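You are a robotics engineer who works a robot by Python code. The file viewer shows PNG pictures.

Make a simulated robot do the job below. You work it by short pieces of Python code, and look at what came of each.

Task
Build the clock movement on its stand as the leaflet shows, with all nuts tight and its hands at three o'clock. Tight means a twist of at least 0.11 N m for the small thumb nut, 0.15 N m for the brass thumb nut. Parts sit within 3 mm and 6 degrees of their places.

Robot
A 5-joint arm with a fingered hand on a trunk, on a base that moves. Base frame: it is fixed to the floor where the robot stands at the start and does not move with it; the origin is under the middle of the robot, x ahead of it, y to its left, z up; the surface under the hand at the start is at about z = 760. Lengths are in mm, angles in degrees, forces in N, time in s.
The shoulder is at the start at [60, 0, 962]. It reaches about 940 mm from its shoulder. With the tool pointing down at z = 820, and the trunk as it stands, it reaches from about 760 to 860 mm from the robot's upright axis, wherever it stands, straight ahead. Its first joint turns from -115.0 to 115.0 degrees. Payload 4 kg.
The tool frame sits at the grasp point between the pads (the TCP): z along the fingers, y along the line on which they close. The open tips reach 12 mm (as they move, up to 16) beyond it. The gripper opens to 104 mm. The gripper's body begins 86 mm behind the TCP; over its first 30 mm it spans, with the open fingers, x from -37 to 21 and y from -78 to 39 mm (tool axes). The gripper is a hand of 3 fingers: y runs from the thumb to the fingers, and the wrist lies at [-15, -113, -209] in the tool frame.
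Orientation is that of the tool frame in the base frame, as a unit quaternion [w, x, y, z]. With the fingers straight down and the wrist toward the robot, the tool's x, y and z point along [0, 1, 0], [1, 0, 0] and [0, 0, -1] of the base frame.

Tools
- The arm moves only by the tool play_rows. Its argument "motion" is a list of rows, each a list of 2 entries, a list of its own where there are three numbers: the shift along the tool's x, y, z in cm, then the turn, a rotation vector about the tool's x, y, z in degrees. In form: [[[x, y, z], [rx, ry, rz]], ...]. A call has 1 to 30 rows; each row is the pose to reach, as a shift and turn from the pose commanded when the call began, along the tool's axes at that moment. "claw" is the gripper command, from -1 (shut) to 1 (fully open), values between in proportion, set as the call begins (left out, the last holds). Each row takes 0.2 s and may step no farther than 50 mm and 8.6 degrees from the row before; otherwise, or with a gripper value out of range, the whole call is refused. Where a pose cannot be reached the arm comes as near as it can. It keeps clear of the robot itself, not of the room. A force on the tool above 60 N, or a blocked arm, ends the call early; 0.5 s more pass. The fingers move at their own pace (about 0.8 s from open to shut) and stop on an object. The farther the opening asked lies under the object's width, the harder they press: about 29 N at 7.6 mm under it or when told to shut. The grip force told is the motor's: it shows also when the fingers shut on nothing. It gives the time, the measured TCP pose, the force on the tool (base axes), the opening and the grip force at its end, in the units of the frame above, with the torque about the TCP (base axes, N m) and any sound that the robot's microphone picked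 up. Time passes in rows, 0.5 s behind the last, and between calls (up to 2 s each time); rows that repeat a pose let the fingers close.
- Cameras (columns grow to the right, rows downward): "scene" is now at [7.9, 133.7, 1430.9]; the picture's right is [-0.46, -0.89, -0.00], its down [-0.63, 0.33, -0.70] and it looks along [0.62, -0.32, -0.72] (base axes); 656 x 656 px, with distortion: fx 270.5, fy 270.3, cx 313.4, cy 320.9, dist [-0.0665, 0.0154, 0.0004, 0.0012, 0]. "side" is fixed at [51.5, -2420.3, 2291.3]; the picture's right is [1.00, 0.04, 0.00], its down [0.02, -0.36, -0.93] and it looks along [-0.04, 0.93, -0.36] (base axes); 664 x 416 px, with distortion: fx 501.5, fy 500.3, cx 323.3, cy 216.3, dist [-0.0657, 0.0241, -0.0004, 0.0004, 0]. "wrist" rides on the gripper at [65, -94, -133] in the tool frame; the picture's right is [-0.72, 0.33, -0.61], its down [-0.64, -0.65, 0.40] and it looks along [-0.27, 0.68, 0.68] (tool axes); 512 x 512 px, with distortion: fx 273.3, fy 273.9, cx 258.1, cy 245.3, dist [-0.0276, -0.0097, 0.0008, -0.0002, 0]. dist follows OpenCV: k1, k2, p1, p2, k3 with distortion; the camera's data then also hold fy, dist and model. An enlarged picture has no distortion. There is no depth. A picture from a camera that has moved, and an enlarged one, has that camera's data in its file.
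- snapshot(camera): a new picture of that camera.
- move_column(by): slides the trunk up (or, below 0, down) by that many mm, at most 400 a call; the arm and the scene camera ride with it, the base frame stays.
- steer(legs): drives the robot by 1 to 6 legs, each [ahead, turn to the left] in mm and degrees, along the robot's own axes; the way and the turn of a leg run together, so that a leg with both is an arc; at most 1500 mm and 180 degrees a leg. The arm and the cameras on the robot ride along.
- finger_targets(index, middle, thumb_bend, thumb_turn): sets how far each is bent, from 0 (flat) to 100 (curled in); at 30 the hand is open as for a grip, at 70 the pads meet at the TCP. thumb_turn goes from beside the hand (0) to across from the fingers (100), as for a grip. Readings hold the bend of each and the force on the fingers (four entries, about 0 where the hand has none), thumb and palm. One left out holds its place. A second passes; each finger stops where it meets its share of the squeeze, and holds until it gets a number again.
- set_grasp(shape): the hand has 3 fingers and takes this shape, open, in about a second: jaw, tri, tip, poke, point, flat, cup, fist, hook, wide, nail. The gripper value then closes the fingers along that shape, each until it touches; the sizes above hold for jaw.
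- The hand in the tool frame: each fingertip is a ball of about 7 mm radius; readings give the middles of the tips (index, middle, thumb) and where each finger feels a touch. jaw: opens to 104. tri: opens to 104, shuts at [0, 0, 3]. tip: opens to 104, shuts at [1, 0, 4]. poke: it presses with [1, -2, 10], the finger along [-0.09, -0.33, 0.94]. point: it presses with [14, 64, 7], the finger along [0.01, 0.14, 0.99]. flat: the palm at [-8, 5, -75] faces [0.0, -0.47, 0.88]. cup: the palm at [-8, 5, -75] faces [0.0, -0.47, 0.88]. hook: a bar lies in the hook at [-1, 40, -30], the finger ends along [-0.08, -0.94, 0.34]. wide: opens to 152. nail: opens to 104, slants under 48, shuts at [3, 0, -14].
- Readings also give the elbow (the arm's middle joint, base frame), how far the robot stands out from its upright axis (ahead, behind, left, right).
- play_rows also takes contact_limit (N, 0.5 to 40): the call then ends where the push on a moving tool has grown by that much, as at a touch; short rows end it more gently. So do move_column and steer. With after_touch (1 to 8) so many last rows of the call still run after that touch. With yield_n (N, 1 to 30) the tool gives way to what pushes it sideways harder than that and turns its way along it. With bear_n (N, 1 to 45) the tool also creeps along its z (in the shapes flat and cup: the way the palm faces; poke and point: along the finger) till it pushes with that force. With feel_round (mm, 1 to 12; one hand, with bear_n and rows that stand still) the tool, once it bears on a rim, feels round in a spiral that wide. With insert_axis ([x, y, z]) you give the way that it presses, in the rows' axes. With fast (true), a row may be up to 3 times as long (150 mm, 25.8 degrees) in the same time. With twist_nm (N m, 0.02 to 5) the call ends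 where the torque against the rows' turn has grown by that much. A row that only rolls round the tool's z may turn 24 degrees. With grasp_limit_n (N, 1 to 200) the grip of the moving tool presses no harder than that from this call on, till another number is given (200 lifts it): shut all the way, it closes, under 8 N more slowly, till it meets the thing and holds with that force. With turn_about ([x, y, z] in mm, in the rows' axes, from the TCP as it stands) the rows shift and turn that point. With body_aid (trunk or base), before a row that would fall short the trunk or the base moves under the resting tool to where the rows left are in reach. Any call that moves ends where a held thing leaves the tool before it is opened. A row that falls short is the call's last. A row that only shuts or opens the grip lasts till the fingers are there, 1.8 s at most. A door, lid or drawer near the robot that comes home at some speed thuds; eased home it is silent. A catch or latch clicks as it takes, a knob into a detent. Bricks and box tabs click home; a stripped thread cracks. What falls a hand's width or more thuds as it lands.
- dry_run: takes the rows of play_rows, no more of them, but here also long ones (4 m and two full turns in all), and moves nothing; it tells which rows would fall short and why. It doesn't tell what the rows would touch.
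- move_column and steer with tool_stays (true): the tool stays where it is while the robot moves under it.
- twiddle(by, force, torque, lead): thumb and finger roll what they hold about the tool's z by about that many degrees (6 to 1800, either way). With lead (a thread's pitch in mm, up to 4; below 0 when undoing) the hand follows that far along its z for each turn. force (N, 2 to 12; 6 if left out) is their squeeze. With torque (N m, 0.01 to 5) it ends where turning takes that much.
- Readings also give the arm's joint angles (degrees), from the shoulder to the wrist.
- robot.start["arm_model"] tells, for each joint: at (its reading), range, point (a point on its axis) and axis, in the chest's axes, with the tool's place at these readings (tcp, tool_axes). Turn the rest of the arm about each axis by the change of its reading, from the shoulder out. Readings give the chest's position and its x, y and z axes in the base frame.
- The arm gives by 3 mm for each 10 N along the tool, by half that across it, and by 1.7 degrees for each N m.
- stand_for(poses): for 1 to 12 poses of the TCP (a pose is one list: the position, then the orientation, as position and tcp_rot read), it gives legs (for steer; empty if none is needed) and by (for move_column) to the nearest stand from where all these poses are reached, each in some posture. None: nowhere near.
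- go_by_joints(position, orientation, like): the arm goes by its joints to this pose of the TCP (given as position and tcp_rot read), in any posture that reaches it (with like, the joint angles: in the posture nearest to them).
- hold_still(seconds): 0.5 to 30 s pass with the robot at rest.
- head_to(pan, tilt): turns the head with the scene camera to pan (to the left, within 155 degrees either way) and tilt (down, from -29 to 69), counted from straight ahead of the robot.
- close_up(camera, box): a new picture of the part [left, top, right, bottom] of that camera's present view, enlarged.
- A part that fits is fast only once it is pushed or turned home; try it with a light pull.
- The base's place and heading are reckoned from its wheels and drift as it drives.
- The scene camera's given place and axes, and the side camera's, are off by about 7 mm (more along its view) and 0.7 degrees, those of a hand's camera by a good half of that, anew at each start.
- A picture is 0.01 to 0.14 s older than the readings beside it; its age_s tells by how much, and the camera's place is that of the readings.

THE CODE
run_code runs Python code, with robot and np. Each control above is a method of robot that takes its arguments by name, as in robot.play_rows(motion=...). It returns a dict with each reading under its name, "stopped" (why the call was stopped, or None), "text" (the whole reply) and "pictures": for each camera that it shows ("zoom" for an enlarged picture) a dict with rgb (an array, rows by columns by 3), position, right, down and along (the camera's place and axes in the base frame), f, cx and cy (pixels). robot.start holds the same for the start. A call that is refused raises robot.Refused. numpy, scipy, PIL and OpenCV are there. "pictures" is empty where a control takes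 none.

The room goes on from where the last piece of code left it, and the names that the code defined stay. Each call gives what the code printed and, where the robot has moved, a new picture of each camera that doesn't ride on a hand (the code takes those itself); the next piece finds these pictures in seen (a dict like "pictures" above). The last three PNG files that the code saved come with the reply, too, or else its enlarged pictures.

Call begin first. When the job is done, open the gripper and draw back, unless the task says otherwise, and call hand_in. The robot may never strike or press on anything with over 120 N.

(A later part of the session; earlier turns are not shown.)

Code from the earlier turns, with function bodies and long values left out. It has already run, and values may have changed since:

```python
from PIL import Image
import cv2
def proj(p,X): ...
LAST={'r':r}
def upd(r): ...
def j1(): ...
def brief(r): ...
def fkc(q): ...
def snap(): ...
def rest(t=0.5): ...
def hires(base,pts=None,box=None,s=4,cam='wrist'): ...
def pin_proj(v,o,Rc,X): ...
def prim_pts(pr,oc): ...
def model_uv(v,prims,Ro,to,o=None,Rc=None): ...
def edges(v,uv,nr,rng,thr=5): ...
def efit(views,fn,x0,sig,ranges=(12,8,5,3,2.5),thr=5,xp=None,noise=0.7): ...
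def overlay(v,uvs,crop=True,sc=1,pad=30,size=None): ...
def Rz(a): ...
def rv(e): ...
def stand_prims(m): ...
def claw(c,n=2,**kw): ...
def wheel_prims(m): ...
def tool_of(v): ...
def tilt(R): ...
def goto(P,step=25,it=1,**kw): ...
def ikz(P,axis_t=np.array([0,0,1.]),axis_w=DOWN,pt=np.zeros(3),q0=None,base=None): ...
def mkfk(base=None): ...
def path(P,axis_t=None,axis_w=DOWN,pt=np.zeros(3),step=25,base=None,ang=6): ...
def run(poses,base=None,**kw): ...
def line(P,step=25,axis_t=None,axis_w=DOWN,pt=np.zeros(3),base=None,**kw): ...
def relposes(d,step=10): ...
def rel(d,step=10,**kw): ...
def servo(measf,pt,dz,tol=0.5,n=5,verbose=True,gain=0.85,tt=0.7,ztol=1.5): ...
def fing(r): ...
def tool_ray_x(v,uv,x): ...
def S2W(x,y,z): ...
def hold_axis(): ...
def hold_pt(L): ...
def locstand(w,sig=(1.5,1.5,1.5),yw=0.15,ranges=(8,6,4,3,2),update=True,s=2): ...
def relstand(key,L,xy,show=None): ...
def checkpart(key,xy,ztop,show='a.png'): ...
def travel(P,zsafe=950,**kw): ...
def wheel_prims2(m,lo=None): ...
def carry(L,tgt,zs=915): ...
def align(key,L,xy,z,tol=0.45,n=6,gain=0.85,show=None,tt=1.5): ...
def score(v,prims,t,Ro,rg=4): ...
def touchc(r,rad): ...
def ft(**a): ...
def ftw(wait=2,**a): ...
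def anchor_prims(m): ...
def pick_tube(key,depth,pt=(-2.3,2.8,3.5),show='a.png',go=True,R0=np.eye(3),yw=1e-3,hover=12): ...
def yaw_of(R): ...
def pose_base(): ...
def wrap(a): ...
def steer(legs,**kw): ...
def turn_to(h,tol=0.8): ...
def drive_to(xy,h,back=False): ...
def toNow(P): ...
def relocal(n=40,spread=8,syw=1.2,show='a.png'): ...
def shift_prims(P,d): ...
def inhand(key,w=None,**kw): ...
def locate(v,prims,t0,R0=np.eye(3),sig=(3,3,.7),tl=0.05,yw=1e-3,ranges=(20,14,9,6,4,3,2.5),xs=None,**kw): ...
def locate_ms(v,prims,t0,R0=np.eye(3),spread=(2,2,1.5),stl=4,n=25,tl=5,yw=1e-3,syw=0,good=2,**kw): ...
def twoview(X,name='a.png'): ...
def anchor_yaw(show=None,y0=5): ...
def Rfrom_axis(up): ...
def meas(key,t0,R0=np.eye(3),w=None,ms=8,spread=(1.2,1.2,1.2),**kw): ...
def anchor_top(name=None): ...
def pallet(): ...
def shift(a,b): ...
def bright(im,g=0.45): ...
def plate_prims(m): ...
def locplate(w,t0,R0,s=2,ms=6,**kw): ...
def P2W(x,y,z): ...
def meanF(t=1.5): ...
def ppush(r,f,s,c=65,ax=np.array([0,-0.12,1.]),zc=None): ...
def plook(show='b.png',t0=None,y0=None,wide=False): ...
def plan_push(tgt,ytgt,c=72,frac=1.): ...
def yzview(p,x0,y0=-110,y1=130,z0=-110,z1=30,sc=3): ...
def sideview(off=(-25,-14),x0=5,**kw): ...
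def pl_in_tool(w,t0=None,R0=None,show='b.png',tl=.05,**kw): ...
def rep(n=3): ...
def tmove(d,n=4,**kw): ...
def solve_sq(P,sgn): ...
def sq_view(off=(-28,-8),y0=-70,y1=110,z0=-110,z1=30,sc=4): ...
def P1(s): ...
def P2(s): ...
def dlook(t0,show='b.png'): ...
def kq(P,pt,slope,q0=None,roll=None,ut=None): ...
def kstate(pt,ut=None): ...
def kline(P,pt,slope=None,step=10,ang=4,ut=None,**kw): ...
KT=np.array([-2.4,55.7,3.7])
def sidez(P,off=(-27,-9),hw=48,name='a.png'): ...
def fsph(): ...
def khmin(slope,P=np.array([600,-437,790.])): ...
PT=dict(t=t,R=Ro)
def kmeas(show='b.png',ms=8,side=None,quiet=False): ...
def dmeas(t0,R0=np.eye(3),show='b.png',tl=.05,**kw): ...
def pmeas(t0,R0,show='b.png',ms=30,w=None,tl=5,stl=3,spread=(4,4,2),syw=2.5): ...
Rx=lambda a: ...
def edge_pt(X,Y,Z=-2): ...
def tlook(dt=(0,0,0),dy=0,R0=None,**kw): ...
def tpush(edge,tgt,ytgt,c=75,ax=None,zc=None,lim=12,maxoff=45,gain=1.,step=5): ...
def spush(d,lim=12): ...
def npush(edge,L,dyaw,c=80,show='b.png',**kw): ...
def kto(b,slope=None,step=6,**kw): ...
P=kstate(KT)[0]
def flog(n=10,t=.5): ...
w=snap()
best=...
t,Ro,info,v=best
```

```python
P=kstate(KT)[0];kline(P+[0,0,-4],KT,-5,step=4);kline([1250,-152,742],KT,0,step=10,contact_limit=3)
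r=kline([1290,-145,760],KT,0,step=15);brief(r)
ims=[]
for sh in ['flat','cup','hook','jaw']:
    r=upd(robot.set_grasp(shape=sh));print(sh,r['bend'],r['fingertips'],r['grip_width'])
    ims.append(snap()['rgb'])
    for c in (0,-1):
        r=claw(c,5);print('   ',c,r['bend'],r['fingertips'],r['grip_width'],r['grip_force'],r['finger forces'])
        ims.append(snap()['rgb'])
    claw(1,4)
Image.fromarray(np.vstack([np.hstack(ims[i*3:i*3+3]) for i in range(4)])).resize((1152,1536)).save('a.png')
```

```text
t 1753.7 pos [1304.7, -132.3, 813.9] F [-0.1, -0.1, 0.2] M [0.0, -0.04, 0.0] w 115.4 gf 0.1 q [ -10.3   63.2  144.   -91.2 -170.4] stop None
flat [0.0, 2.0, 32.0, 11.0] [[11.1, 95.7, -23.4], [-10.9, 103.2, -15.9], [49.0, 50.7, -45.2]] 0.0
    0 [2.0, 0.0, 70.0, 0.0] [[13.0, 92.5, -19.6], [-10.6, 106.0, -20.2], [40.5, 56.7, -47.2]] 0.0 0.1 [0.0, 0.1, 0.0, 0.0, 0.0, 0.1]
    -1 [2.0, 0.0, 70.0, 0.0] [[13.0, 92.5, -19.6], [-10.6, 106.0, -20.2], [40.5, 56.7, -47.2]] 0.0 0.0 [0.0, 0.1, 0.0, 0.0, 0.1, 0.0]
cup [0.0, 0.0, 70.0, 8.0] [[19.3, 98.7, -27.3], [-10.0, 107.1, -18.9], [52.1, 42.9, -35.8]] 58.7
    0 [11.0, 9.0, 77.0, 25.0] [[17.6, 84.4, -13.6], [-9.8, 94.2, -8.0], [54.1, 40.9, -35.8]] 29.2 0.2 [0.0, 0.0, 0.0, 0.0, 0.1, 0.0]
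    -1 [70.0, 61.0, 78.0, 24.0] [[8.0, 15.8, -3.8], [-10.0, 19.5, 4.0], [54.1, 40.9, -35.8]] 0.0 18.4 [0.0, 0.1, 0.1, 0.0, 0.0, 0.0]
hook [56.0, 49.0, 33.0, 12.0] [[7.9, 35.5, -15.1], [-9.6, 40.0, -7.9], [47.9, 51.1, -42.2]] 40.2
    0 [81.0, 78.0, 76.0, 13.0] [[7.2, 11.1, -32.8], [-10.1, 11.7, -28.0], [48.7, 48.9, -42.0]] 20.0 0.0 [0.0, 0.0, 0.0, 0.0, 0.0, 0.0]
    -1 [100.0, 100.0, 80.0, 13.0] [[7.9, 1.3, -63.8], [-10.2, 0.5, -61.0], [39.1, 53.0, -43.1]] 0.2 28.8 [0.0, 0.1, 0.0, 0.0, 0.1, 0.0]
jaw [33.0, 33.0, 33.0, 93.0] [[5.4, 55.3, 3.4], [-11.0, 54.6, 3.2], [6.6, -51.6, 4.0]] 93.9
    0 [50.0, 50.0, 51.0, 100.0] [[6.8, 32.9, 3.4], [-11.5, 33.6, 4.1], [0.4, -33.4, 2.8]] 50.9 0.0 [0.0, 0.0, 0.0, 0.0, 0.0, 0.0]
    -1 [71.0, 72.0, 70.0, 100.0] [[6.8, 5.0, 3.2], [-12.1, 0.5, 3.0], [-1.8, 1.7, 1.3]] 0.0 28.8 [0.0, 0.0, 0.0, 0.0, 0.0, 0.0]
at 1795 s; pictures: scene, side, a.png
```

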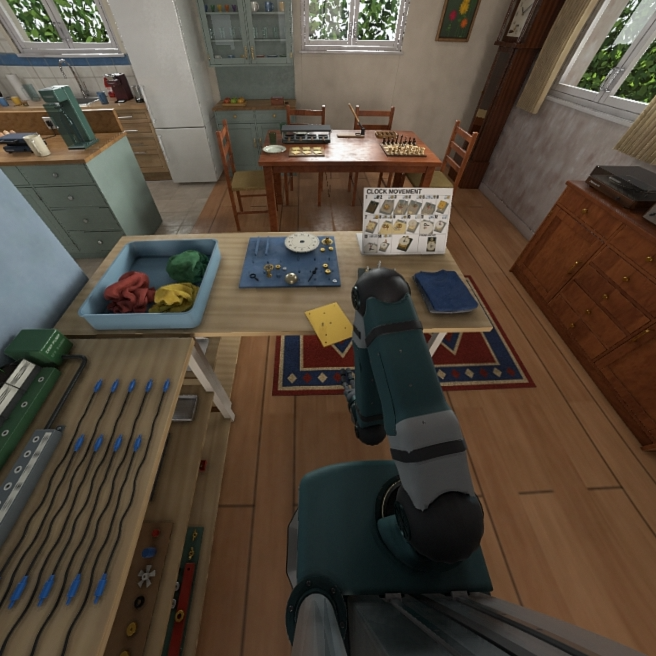

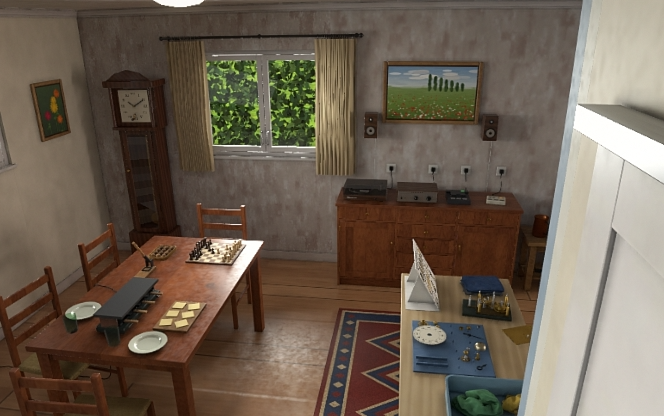

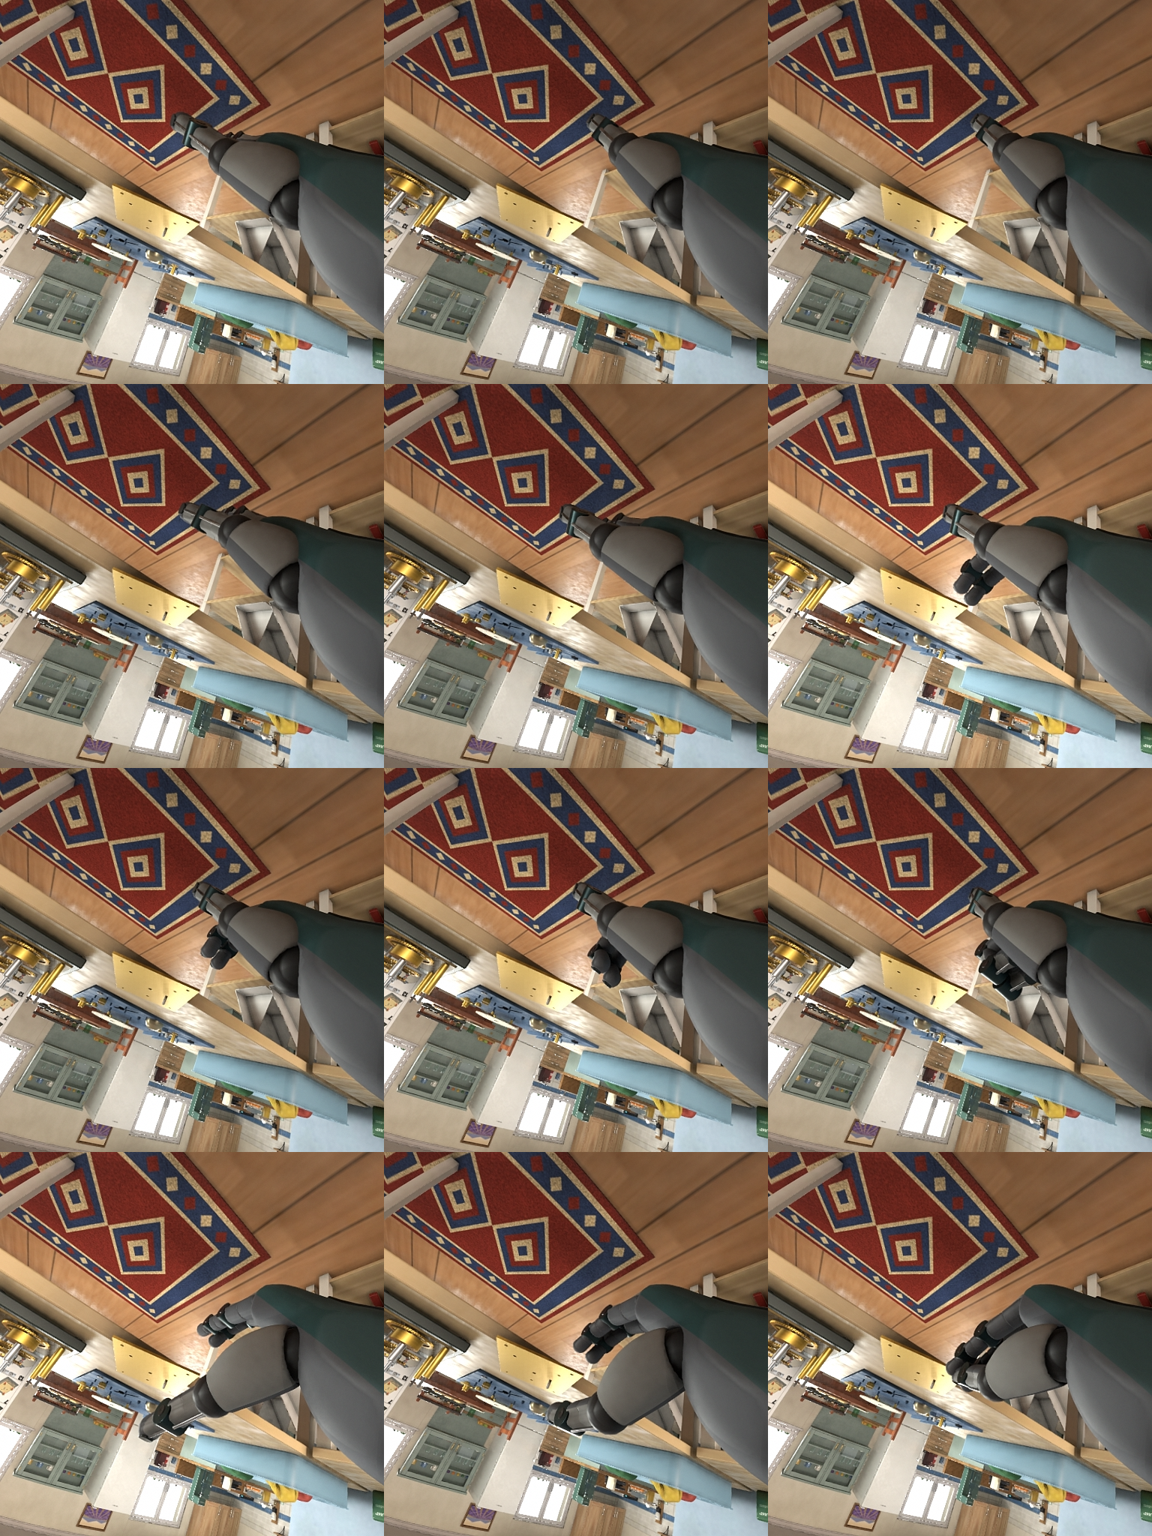

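```python
r=claw(1,4);r=upd(robot.set_grasp(shape='jaw'));r=claw(-0.15,5);fing(r)
KROLL=-171.3
UZ=np.array([0,0,1.]);PP=np.array([-1.5,0,3.])
def jstate(): return kstate(PP,UZ)
def jline(P,up=None,step=6,**kw):
    r=kline(P,PP,None if up is None else -up,step=step,ut=UZ,**kw);return r
print(jstate())
jline([1290,-160,775],5,step=15);jline([1240,-167,762],10,step=10,contact_limit=3);print(jstate())
def jmeas(show='b.png',ms=10):
    w=snap();t,Ro,info,v=locplate(w,PT['t'],PT['R'],ms=ms,good=.55,tl=5,stl=1.5,syw=1.5,spread=(3,3,2),sig=(6,6,5),yw=4);p,R=tool_of(v)
    if show: Image.fromarray(overlay(v,info['uv'],size=800)).save(show)
    PT.update(t=t,R=Ro,tt=R.T@(t-p),Rt=R.T@Ro,v=v);T=np.array(LAST['r']['fingertips'])
    B=(T-PT['tt'])@PT['Rt'];PT['B']=B;PT['pp']=(PP-PT['tt'])@PT['Rt']
    print('plate',t.round(1),'yaw %.1f'%yaw_of(Ro),'tilt',np.degrees(np.arcsin(Ro[:2,2])).round(1),'fit',info['score'],'| pp',PT['pp'].round(1),'tips',B.round(1).tolist(),'| CoM in tool',PT['tt'].round(1),[np.round(a,1) for a in jstate()])
jmeas()
```

```text
w 44.8 gf 0.1 ff [0.0, 0.0, 0.1, 0.0, 0.0, 0.1] tips [[6.2, 29.1, 3.5], [-10.9, 30.2, 4.5], [0.2, -30.2, 2.7]] F [0.0, 0.0, -0.4] M [-0.02, 0.01, -0.01] []
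(array([1301.52, -133.81,  814.88]), np.float64(-10.772081889553347), np.float64(184.54465886228522))
(array([1239.  , -168.36,  763.91]), np.float64(-9.802533785894223), np.float64(187.69273221112078))
plate [1089.  -187.   763.2] yaw 113.6 tilt [0. 0.] fit 0.78 | pp [ -43.3 -145.7    0.3] tips [[-38.3, -141.4, -29.0], [-54.5, -136.0, -27.6], [-39.2, -152.4, 29.5]] | CoM in tool [  3.5  25.6 152.8] [array([1239. , -168.4,  763.9]), np.float64(-9.8), np.float64(187.7)]
at 1805 s; pictures: scene, side, b.png
```

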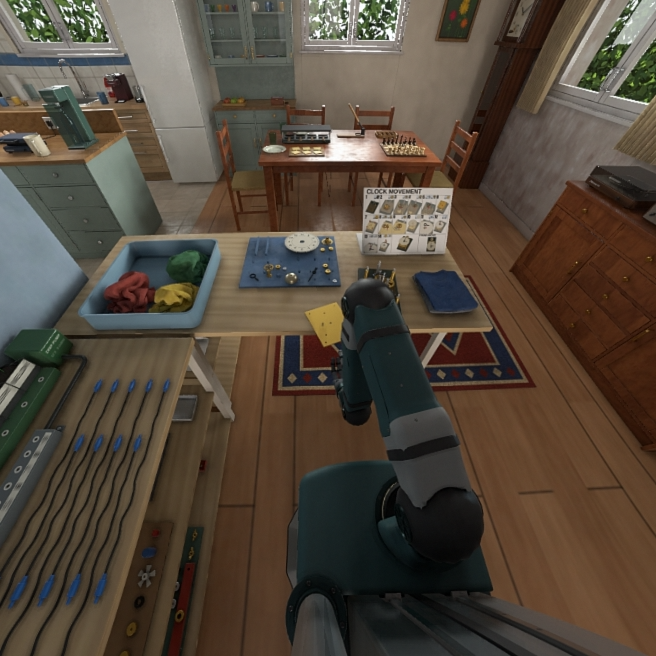

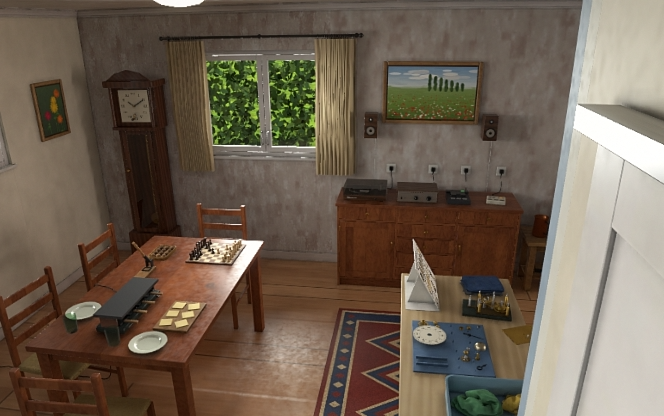

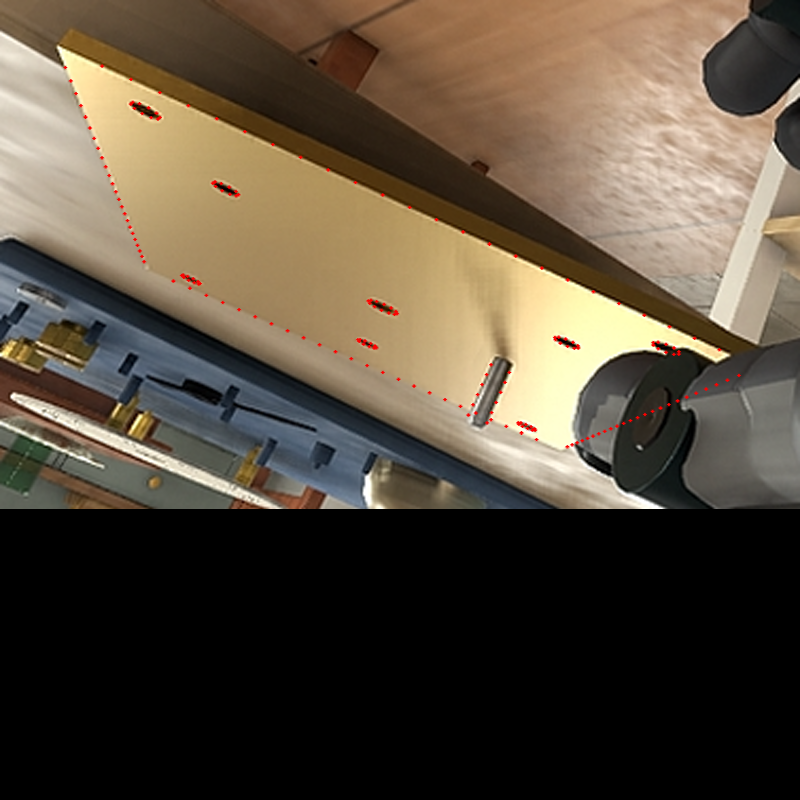

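```python
def jto(b,up=None,step=5,**kw):
    d=PT['R']@(np.array(b,float)-PT['pp']);r=jline(jstate()[0]+d,up,step=step,**kw);brief(r);return r
jto([-22,-75,-2],10,contact_limit=2);jmeas(show=None)
a=np.radians(yaw_of(PT['R'])+90-jstate()[2]);print(np.degrees(a))
jto([-52*np.sin(a),-52*np.cos(a),-2],10,step=2.5,contact_limit=1.5);fing(LAST['r']);jmeas()
w=snap();Image.fromarray(w['rgb']).resize((900,900),Image.LANCZOS).save('c.png')
```

```text
t 1808.0 pos [1169.7, -176.5, 758.0] F [0.2, -0.2, 0.8] M [-0.01, 0.02, 0.01] w 44.8 gf 0.0 q [ -12.1   68.3  117.2  -69.  -171.4] stop None
plate [1089.5 -187.2  762.9] yaw 113.6 tilt [-0.  -0.1] fit 0.57 | pp [-23.  -74.6  -4.7] tips [[-17.9, -70.2, -34.1], [-34.0, -64.6, -32.7], [-19.1, -81.6, 24.4]] | CoM in tool [ 0.2  8.8 80.7] [array([1167. , -178.3,  758.7]), np.float64(-10.0), np.float64(186.9)]
16.75864421726132
t 1810.6 pos [1142.5, -176.9, 762.4] F [-0.1, 0.2, 0.1] M [-0.01, 0.01, 0.01] w 44.8 gf 0.0 q [ -11.6   68.   113.3  -64.7 -171.3] stop None
  w 44.8 gf 0.0 ff [0.1, 0.0, 0.0, 0.0, 0.0, 0.1] tips [[6.2, 29.1, 3.5], [-10.9, 30.2, 4.5], [0.2, -30.2, 2.7]] F [-0.1, 0.2, 0.1] M [-0.01, 0.01, 0.01] []
plate [1089. -186.  764.] yaw 113.6 tilt [-0.  -0.1] fit 0.55 | pp [-14.2 -50.3  -1.7] tips [[-9.1, -45.9, -31.0], [-25.2, -40.1, -29.6], [-10.2, -57.2, 27.5]] | CoM in tool [-1.7  7.6 54.7] [array([1139.8, -178.7,  763.1]), np.float64(-10.0), np.float64(186.5)]
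at 1811 s; pictures: scene, side, b.png, c.png
```

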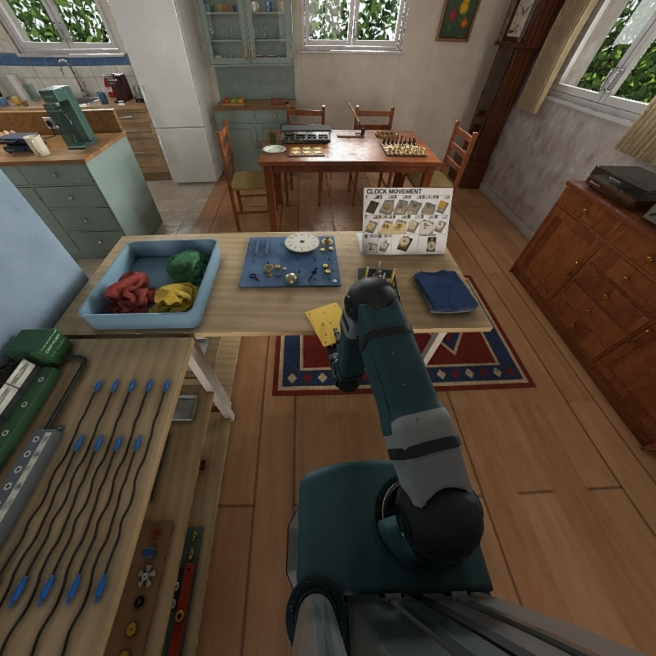

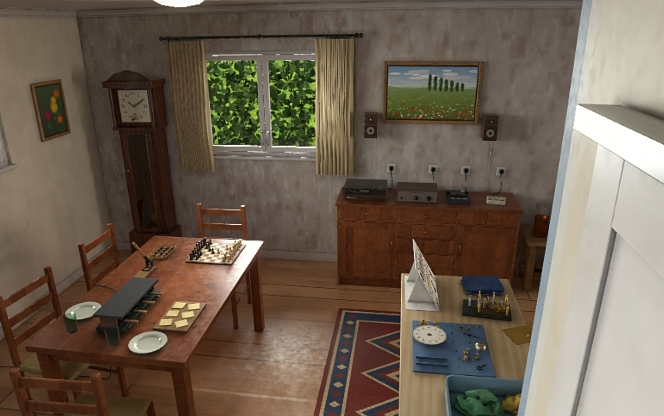

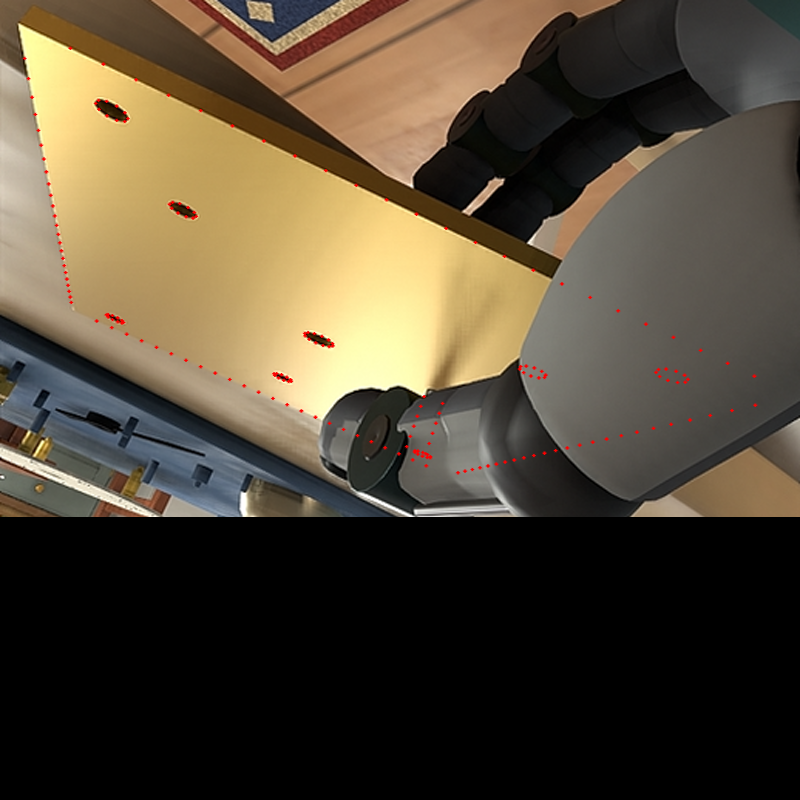

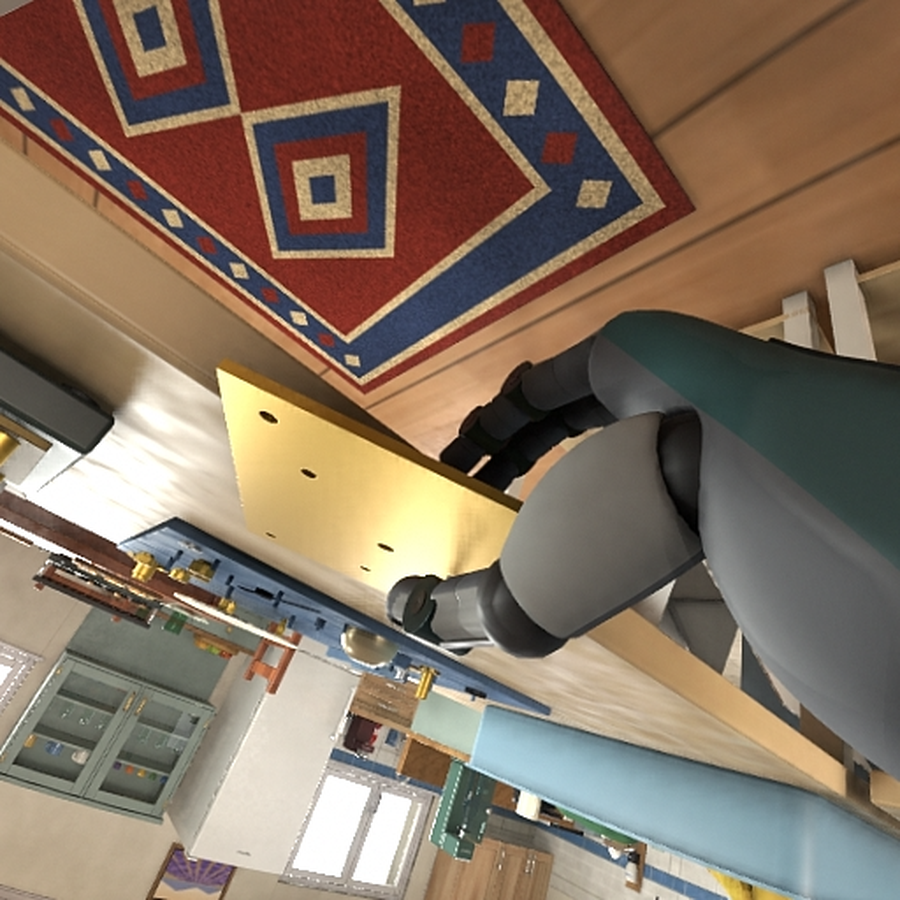

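```python
def flog(n=10,t=.5):
    for i in range(n):
        r=rest(t);T=r['fingertips'];print(r['clock'],T[0],T[1],T[2],'ff',[r['finger forces'][k] for k in (0,1,4,5)],'gf',r['grip_force'],'F',r['ft_force'],'touch',r.get('touch'))
r=claw(-0.7,4);fing(r)
r=claw(-1,5,grasp_limit_n=200);fing(r);flog(4);jmeas()
```

```text
w 13.8 gf 0.0 ff [0.0, 0.0, 0.1, 0.0, 0.1, 0.1] tips [[5.7, 16.3, 4.9], [-11.6, 14.9, 4.2], [0.1, -17.6, 3.6]] F [-0.7, -0.5, 0.4] M [-0.05, 0.01, 0.01] []
  w 0.0 gf 29.7 ff [19.4, 14.1, 0.0, 0.0, 27.2, 0.0] tips [[6.1, 4.8, 3.4], [-12.0, 9.9, 4.6], [-1.1, -7.2, 2.0]] F [-0.5, 0.6, 0.2] M [0.13, -0.17, 0.03] [('touch', [[6.7, 2.6, 5.3], [-14.1, 4.9, 7.3], [-0.3, -1.9, 1.9]])]
1815.2 [6.1, 4.8, 3.4] [-12.0, 9.9, 4.6] [-0.6, -6.5, 2.0] ff [19.5, 14.1, 27.3, 0.1] gf 29.4 F [1.0, 0.7, -0.9] touch [[6.0, 2.0, 4.6], [-14.4, 4.7, 7.1], [-0.1, -1.1, 2.6]]
1815.8 [6.1, 4.8, 3.4] [-12.0, 9.9, 4.6] [-0.6, -6.5, 2.0] ff [19.6, 14.1, 27.2, 0.0] gf 29.2 F [0.1, -0.1, -0.4] touch [[6.3, 2.0, 4.9], [-13.9, 4.9, 7.0], [-0.1, -1.6, 1.6]]
1816.3 [6.1, 4.8, 3.4] [-12.0, 9.9, 4.6] [-0.6, -6.5, 2.0] ff [19.7, 14.1, 27.4, 0.0] gf 29.0 F [-0.2, -0.2, -0.6] touch [[6.1, 1.8, 5.4], [-14.1, 4.4, 7.2], [-0.3, -2.5, 1.7]]
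1816.8 [6.1, 4.8, 3.4] [-12.0, 9.9, 4.6] [-0.6, -6.5, 2.0] ff [19.6, 14.1, 27.3, 0.0] gf 29.2 F [-0.1, -0.3, 0.3] touch [[6.0, 2.7, 5.3], [-14.3, 5.4, 7.2], [-0.4, -1.7, 2.1]]
plate [1090.  -186.9  764.1] yaw 113.4 tilt [-0.   0.1] fit 0.77 | pp [-12.9 -49.5  -1.6] tips [[-5.9, -50.2, -7.3], [-23.3, -43.2, -9.7], [-11.8, -52.0, 4.4]] | CoM in tool [-2.6  7.2 53.7] [array([1140.3, -178.9,  762.8]), np.float64(-9.7), np.float64(186.5)]
at 1817 s; pictures: scene, side, b.png
```

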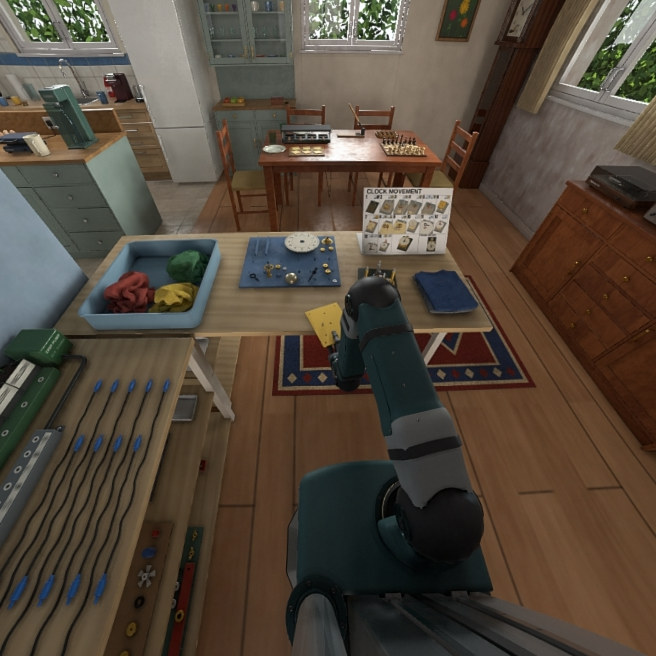

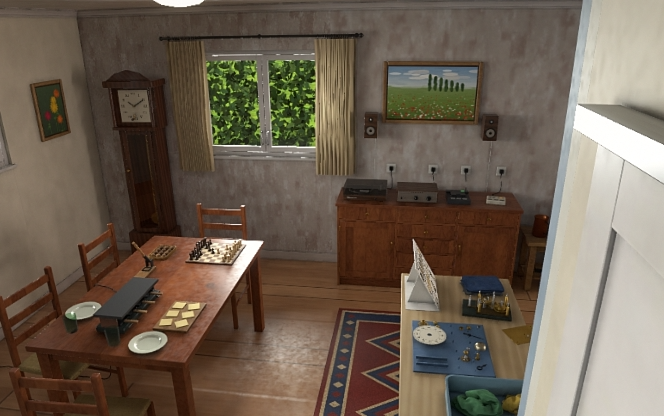

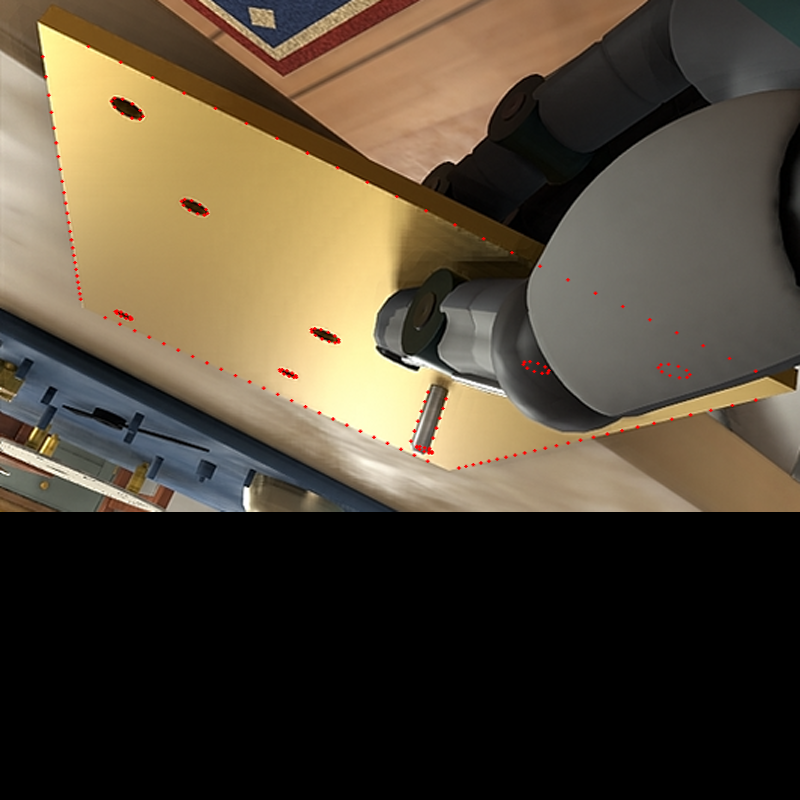

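```python
P=jstate()[0]+[0,0,2.5]
for up in (10,14,18,22,25):
    r=jline(P,up,step=2);print(up,end=' ');flog(1,1)
    if LAST['r']['ft_force'][2]<-7.5: break
jmeas()
```

```text
10 1818.7 [5.3, 5.7, 4.5] [-13.5, 8.6, 4.3] [-0.6, -6.5, 2.0] ff [19.5, 13.8, 26.7, 0.1] gf 28.7 F [0.0, -0.4, -0.1] touch [[4.9, 2.6, 4.6], [-14.9, 5.1, 6.7], [-1.2, -1.9, 2.2]]
14 1820.5 [5.3, 5.7, 4.5] [-13.5, 8.6, 4.3] [-2.1, -6.9, 2.2] ff [21.1, 15.0, 29.4, 0.0] gf 28.6 F [-1.2, -0.5, -6.2] touch [[5.2, 1.9, 5.6], [-16.5, 4.6, 9.3], [-1.0, -2.8, 0.8]]
18 1822.4 [5.3, 5.7, 4.5] [-7.9, 8.6, 3.6] [-2.0, -7.1, 1.8] ff [24.7, 12.5, 29.0, 0.0] gf 29.7 F [-0.6, 0.6, -7.4] touch [[4.8, 1.8, 4.9], [-9.6, 4.9, 7.0], [0.4, -2.3, 1.2]]
22 1824.0 [5.3, 5.7, 4.5] [-8.5, 7.8, 4.7] [-0.8, -7.4, 3.2] ff [24.8, 12.3, 29.1, 0.0] gf 28.5 F [-0.5, 0.1, -8.4] touch [[4.7, 3.2, 5.8], [-9.9, 4.8, 6.9], [-0.3, -2.4, 1.6]]
plate [1100.  -179.8  766.7] yaw 107.7 tilt [ 0.6 -0.9] fit 0.25 | pp [-11.7 -37.9  -0.1] tips [[-5.4, -35.3, -5.9], [-19.0, -32.3, -5.5], [-10.3, -40.7, 6.6]] | CoM in tool [ 4.6 13.5 39.8] [array([1139.7, -179.3,  766.9]), np.float64(-21.9), np.float64(186.1)]
at 1824 s; pictures: scene, side, b.png
```

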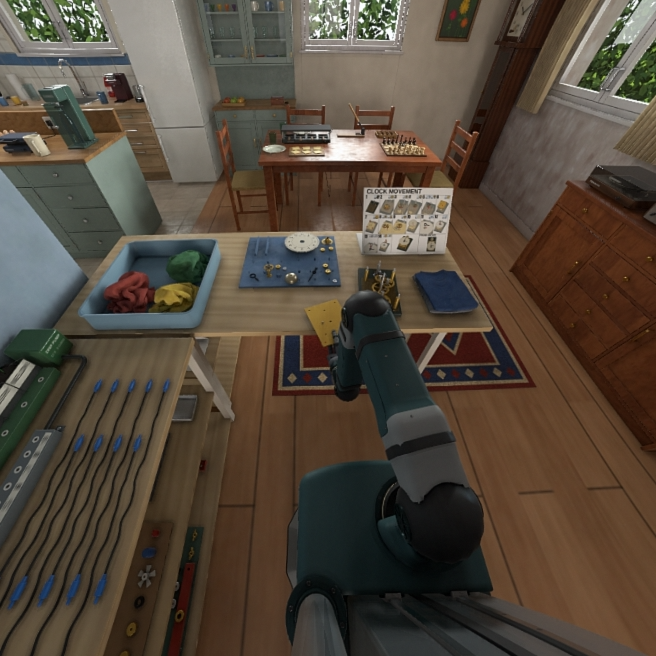

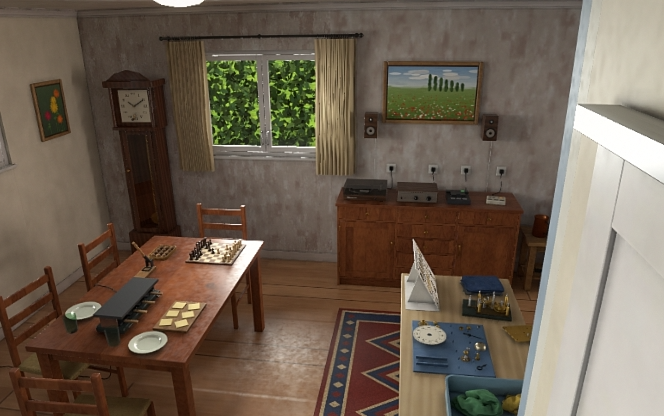

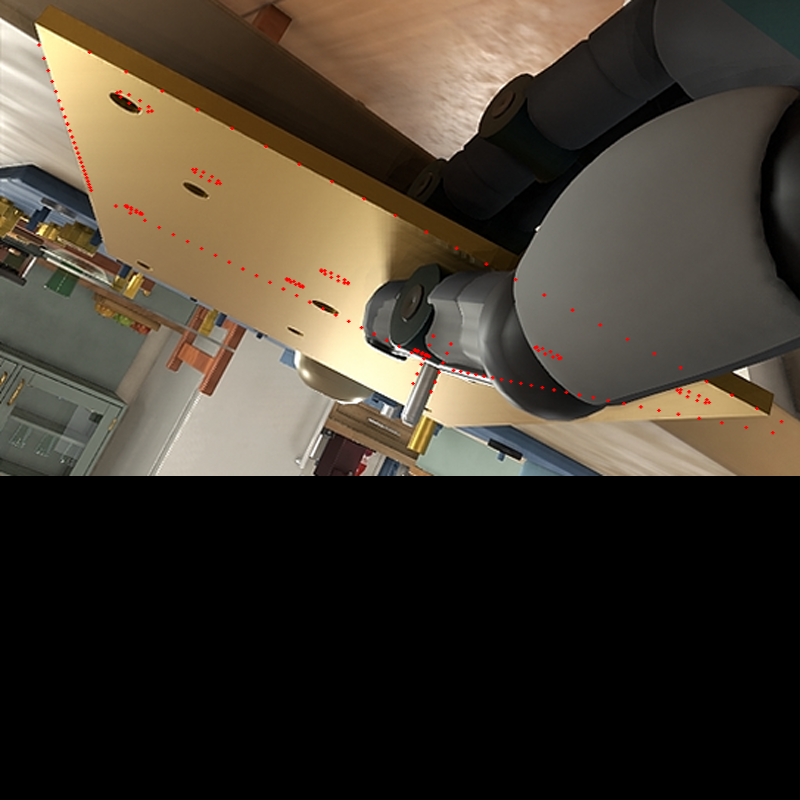

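```python
def hmeas(tt=None,Rt=None,show='b.png',ms=12,stl=1.5,quiet=False):
    w=snap();p,R=tool_of(w);tt=PT['tt'] if tt is None else tt;Rt=PT['Rt'] if Rt is None else Rt
    t,Ro,info,v=locplate(w,p+R@tt,R@Rt,ms=ms,good=.7,tl=5,stl=stl,syw=1.5,spread=(2,2,2),sig=(6,6,5),yw=4)
    if show: Image.fromarray(overlay(v,info['uv'],size=800)).save(show)
    ok=info['score']>.5
    if ok:
        PT.update(t=t,R=Ro,tt=R.T@(t-p),Rt=R.T@Ro,v=v);PT['pp']=(PP-PT['tt'])@PT['Rt']
    n=R.T@Ro[:,2]
    if not quiet: print('plate' if ok else 'BADFIT',t.round(1),'yaw %.1f'%yaw_of(Ro),'tilt',np.degrees(np.arcsin(Ro[:2,2])).round(1),'fit',info['score'],'| pp',((PP-R.T@(t-p))@(R.T@Ro)).round(1),'| CoM in tool',(R.T@(t-p)).round(1),'n in tool deg',np.degrees(np.arcsin(n[[0,2]])).round(1),[np.round(a,1) for a in jstate()])
    return ok
q_=kq(np.array([1140.3,-178.9,762.8]),PP,-9.7,ut=UZ);Rt0=fkc(q_)[1].T@Rz(113.4);tt0=np.array([-2.6,7.2,53.7])
hmeas(tt0,Rt0,ms=40,stl=3);flog(3,1);hmeas();brief(LAST['r'])
```

```text
BADFIT [1089.1 -188.9  775.5] yaw 115.5 tilt [6.9 4.2] fit 0.35 | pp [-13.2 -50.5  -2.5] | CoM in tool [-3.8 10.9 54.1] n in tool deg [-5.5 14.5] [array([1139.7, -179.3,  766.9]), np.float64(-21.9), np.float64(186.1)]
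1825.0 [6.8, 6.5, 4.0] [-8.5, 7.8, 4.7] [-0.8, -7.4, 3.2] ff [25.1, 12.5, 29.6, 0.0] gf 29.1 F [0.1, -0.2, -8.7] touch [[5.3, 2.9, 4.7], [-8.6, 4.4, 6.4], [1.4, -2.7, 0.5]]
1826.0 [6.8, 6.5, 4.0] [-8.5, 7.8, 4.7] [-0.8, -7.4, 3.2] ff [25.2, 12.5, 29.5, 0.1] gf 29.2 F [-0.6, 0.4, -7.6] touch [[6.6, 2.0, 4.8], [-9.1, 4.5, 7.6], [0.6, -2.3, 0.8]]
1827.0 [6.8, 6.5, 4.0] [-10.6, 9.4, 4.2] [1.4, -7.2, 3.3] ff [25.2, 11.5, 29.1, 0.0] gf 29.1 F [-0.6, 0.3, -7.6] touch [[6.0, 2.2, 5.1], [-12.6, 4.6, 8.2], [1.9, -2.2, 1.1]]
BADFIT [1104.  -176.5  766.3] yaw 107.6 tilt [1.4 0.5] fit 0.36 | pp [-13.4 -33.4   1. ] | CoM in tool [ 6.9 12.3 35.8] n in tool deg [-8.1 20.6] [array([1139.6, -179. ,  767.4]), np.float64(-22.0), np.float64(186.0)]
t 1827.0 pos [1142.1, -177.2, 766.1] F [-0.6, 0.3, -7.6] M [0.13, -0.42, 0.02] w 0.0 gf 29.1 q [ -11.7   75.4  109.   -79.8 -171.3] stop None
at 1827 s; pictures: scene, side, b.png
```

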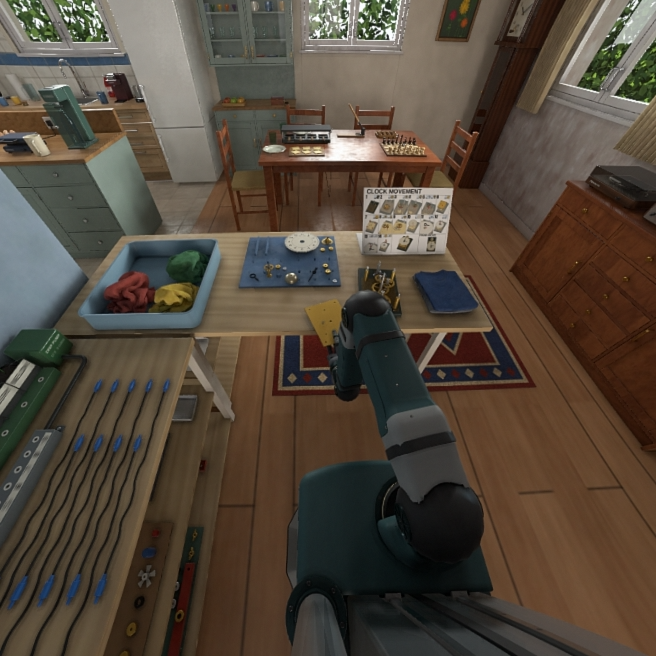

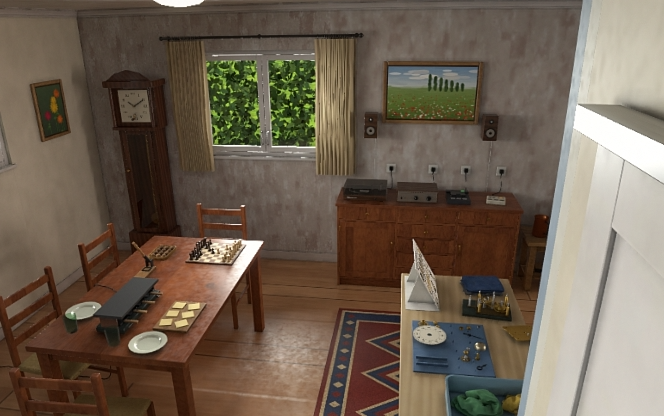

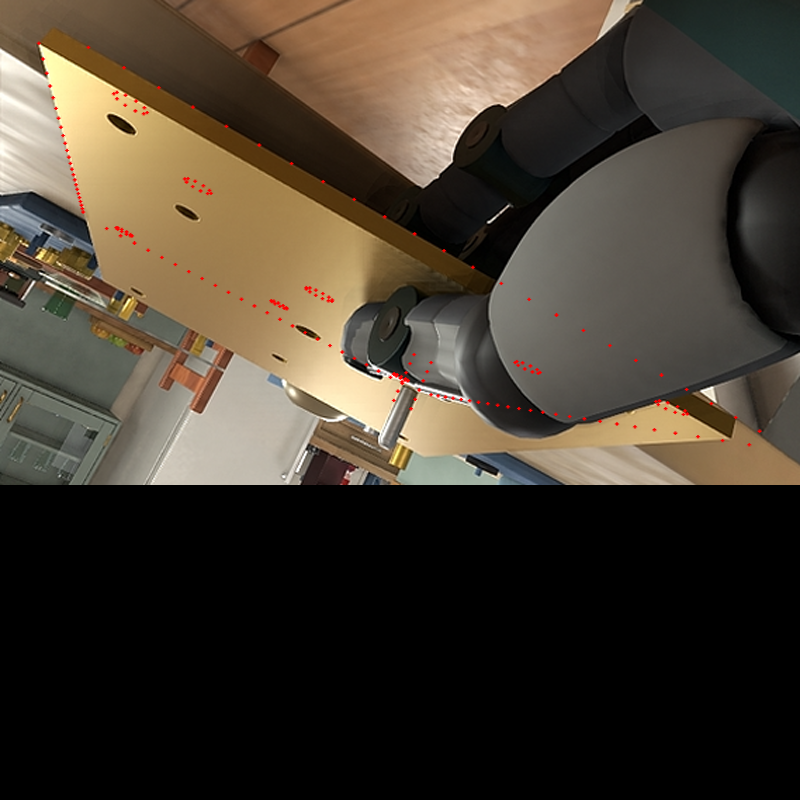

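```python
HOLES=np.array([[55,-75,0],[40,-45,0],[0,0,0],[0,55,0],[55,75,0],[-40,-45,0],[-55,-75,0],[-55,75,0]],float)
def blobs(v,k=31,thr=.62,amin=12):
    g=v['rgb'].astype(np.float32)[...,:2].mean(2);bg=cv2.morphologyEx(cv2.GaussianBlur(g,(0,0),1),cv2.MORPH_CLOSE,cv2.getStructuringElement(cv2.MORPH_ELLIPSE,(k,k)))
    rt=g/np.maximum(bg,1);n,lab,st,c=cv2.connectedComponentsWithStats(((rt<thr)&(bg>70)).astype(np.uint8));out=[]
    for i in range(1,n):
        if amin<=st[i,4]<1500:
            m=lab==i;ys,xs=np.nonzero(m);out.append((xs.mean(),ys.mean(),st[i,4]))
    return np.array(out)
w=snap();v=hires(w,box=[110,190,420,345],s=3);b=blobs(v);im=v['rgb'].copy()
for i,x in enumerate(b): cv2.putText(im,str(i),(int(x[0])+4,int(x[1])),0,.4,(255,0,0),1)
Image.fromarray(im).resize((im.shape[1]*3//2,im.shape[0]*3//2)).save('a.png');print(im.shape)
p,R=tool_of(w);print(proj(v,p+R@tt0+HOLES@(R@Rt0).T).round(0))
print([(i,*np.round(x,1)) for i,x in enumerate(b.tolist()) if x[1]<330][:60])
```

```text
(517, 940, 3)
[[141. 169.]
 [208. 266.]
 [338. 393.]
 [301. 430.]
 [137. 373.]
 [547. 424.]
 [685. 428.]
 [436. 505.]]
[(0, np.float64(211.0), np.float64(0.0), np.float64(423.0)), (1, np.float64(427.2), np.float64(2.8), np.float64(16.0)), (2, np.float64(684.1), np.float64(6.6), np.float64(31.0)), (3, np.float64(395.6), np.float64(17.2), np.float64(58.0)), (4, np.float64(701.4), np.float64(9.9), np.float64(28.0)), (5, np.float64(225.8), np.float64(17.0), np.float64(17.0)), (6, np.float64(693.5), np.float64(22.9), np.float64(13.0)), (7, np.float64(288.6), np.float64(66.4), np.float64(29.0)), (8, np.float64(54.5), np.float64(89.8), np.float64(336.0)), (9, np.float64(310.8), np.float64(80.9), np.float64(24.0)), (10, np.float64(144.2), np.float64(154.6), np.float64(315.0)), (11, np.float64(214.2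), np.float64(249.0), np.float64(182.0)), (12, np.float64(66.5), np.float64(265.7), np.float64(75.0)), (13, np.float64(87.0), np.float64(276.0), np.float64(64.0)), (14, np.float64(1.2), np.float64(277.5), np.float64(24.0)), (15, np.float64(22.9), np.float64(277.7), np.float64(18.0)), (16, np.float64(20.9), np.float64(290.4), np.float64(82.0)), (17, np.float64(106.2), np.float64(296.9), np.float64(331.0)), (18, np.float64(3.1), np.float64(299.9), np.float64(38.0)), (19, np.float64(94.2), np.float64(300.2), np.float64(24.0)), (20, np.float64(37.6), np.float64(303.3), np.float64(18.0)), (21, np.float64(74.7), np.float64(305.4), np.float64(24.0))]
at 1827 s; pictures: a.png
```

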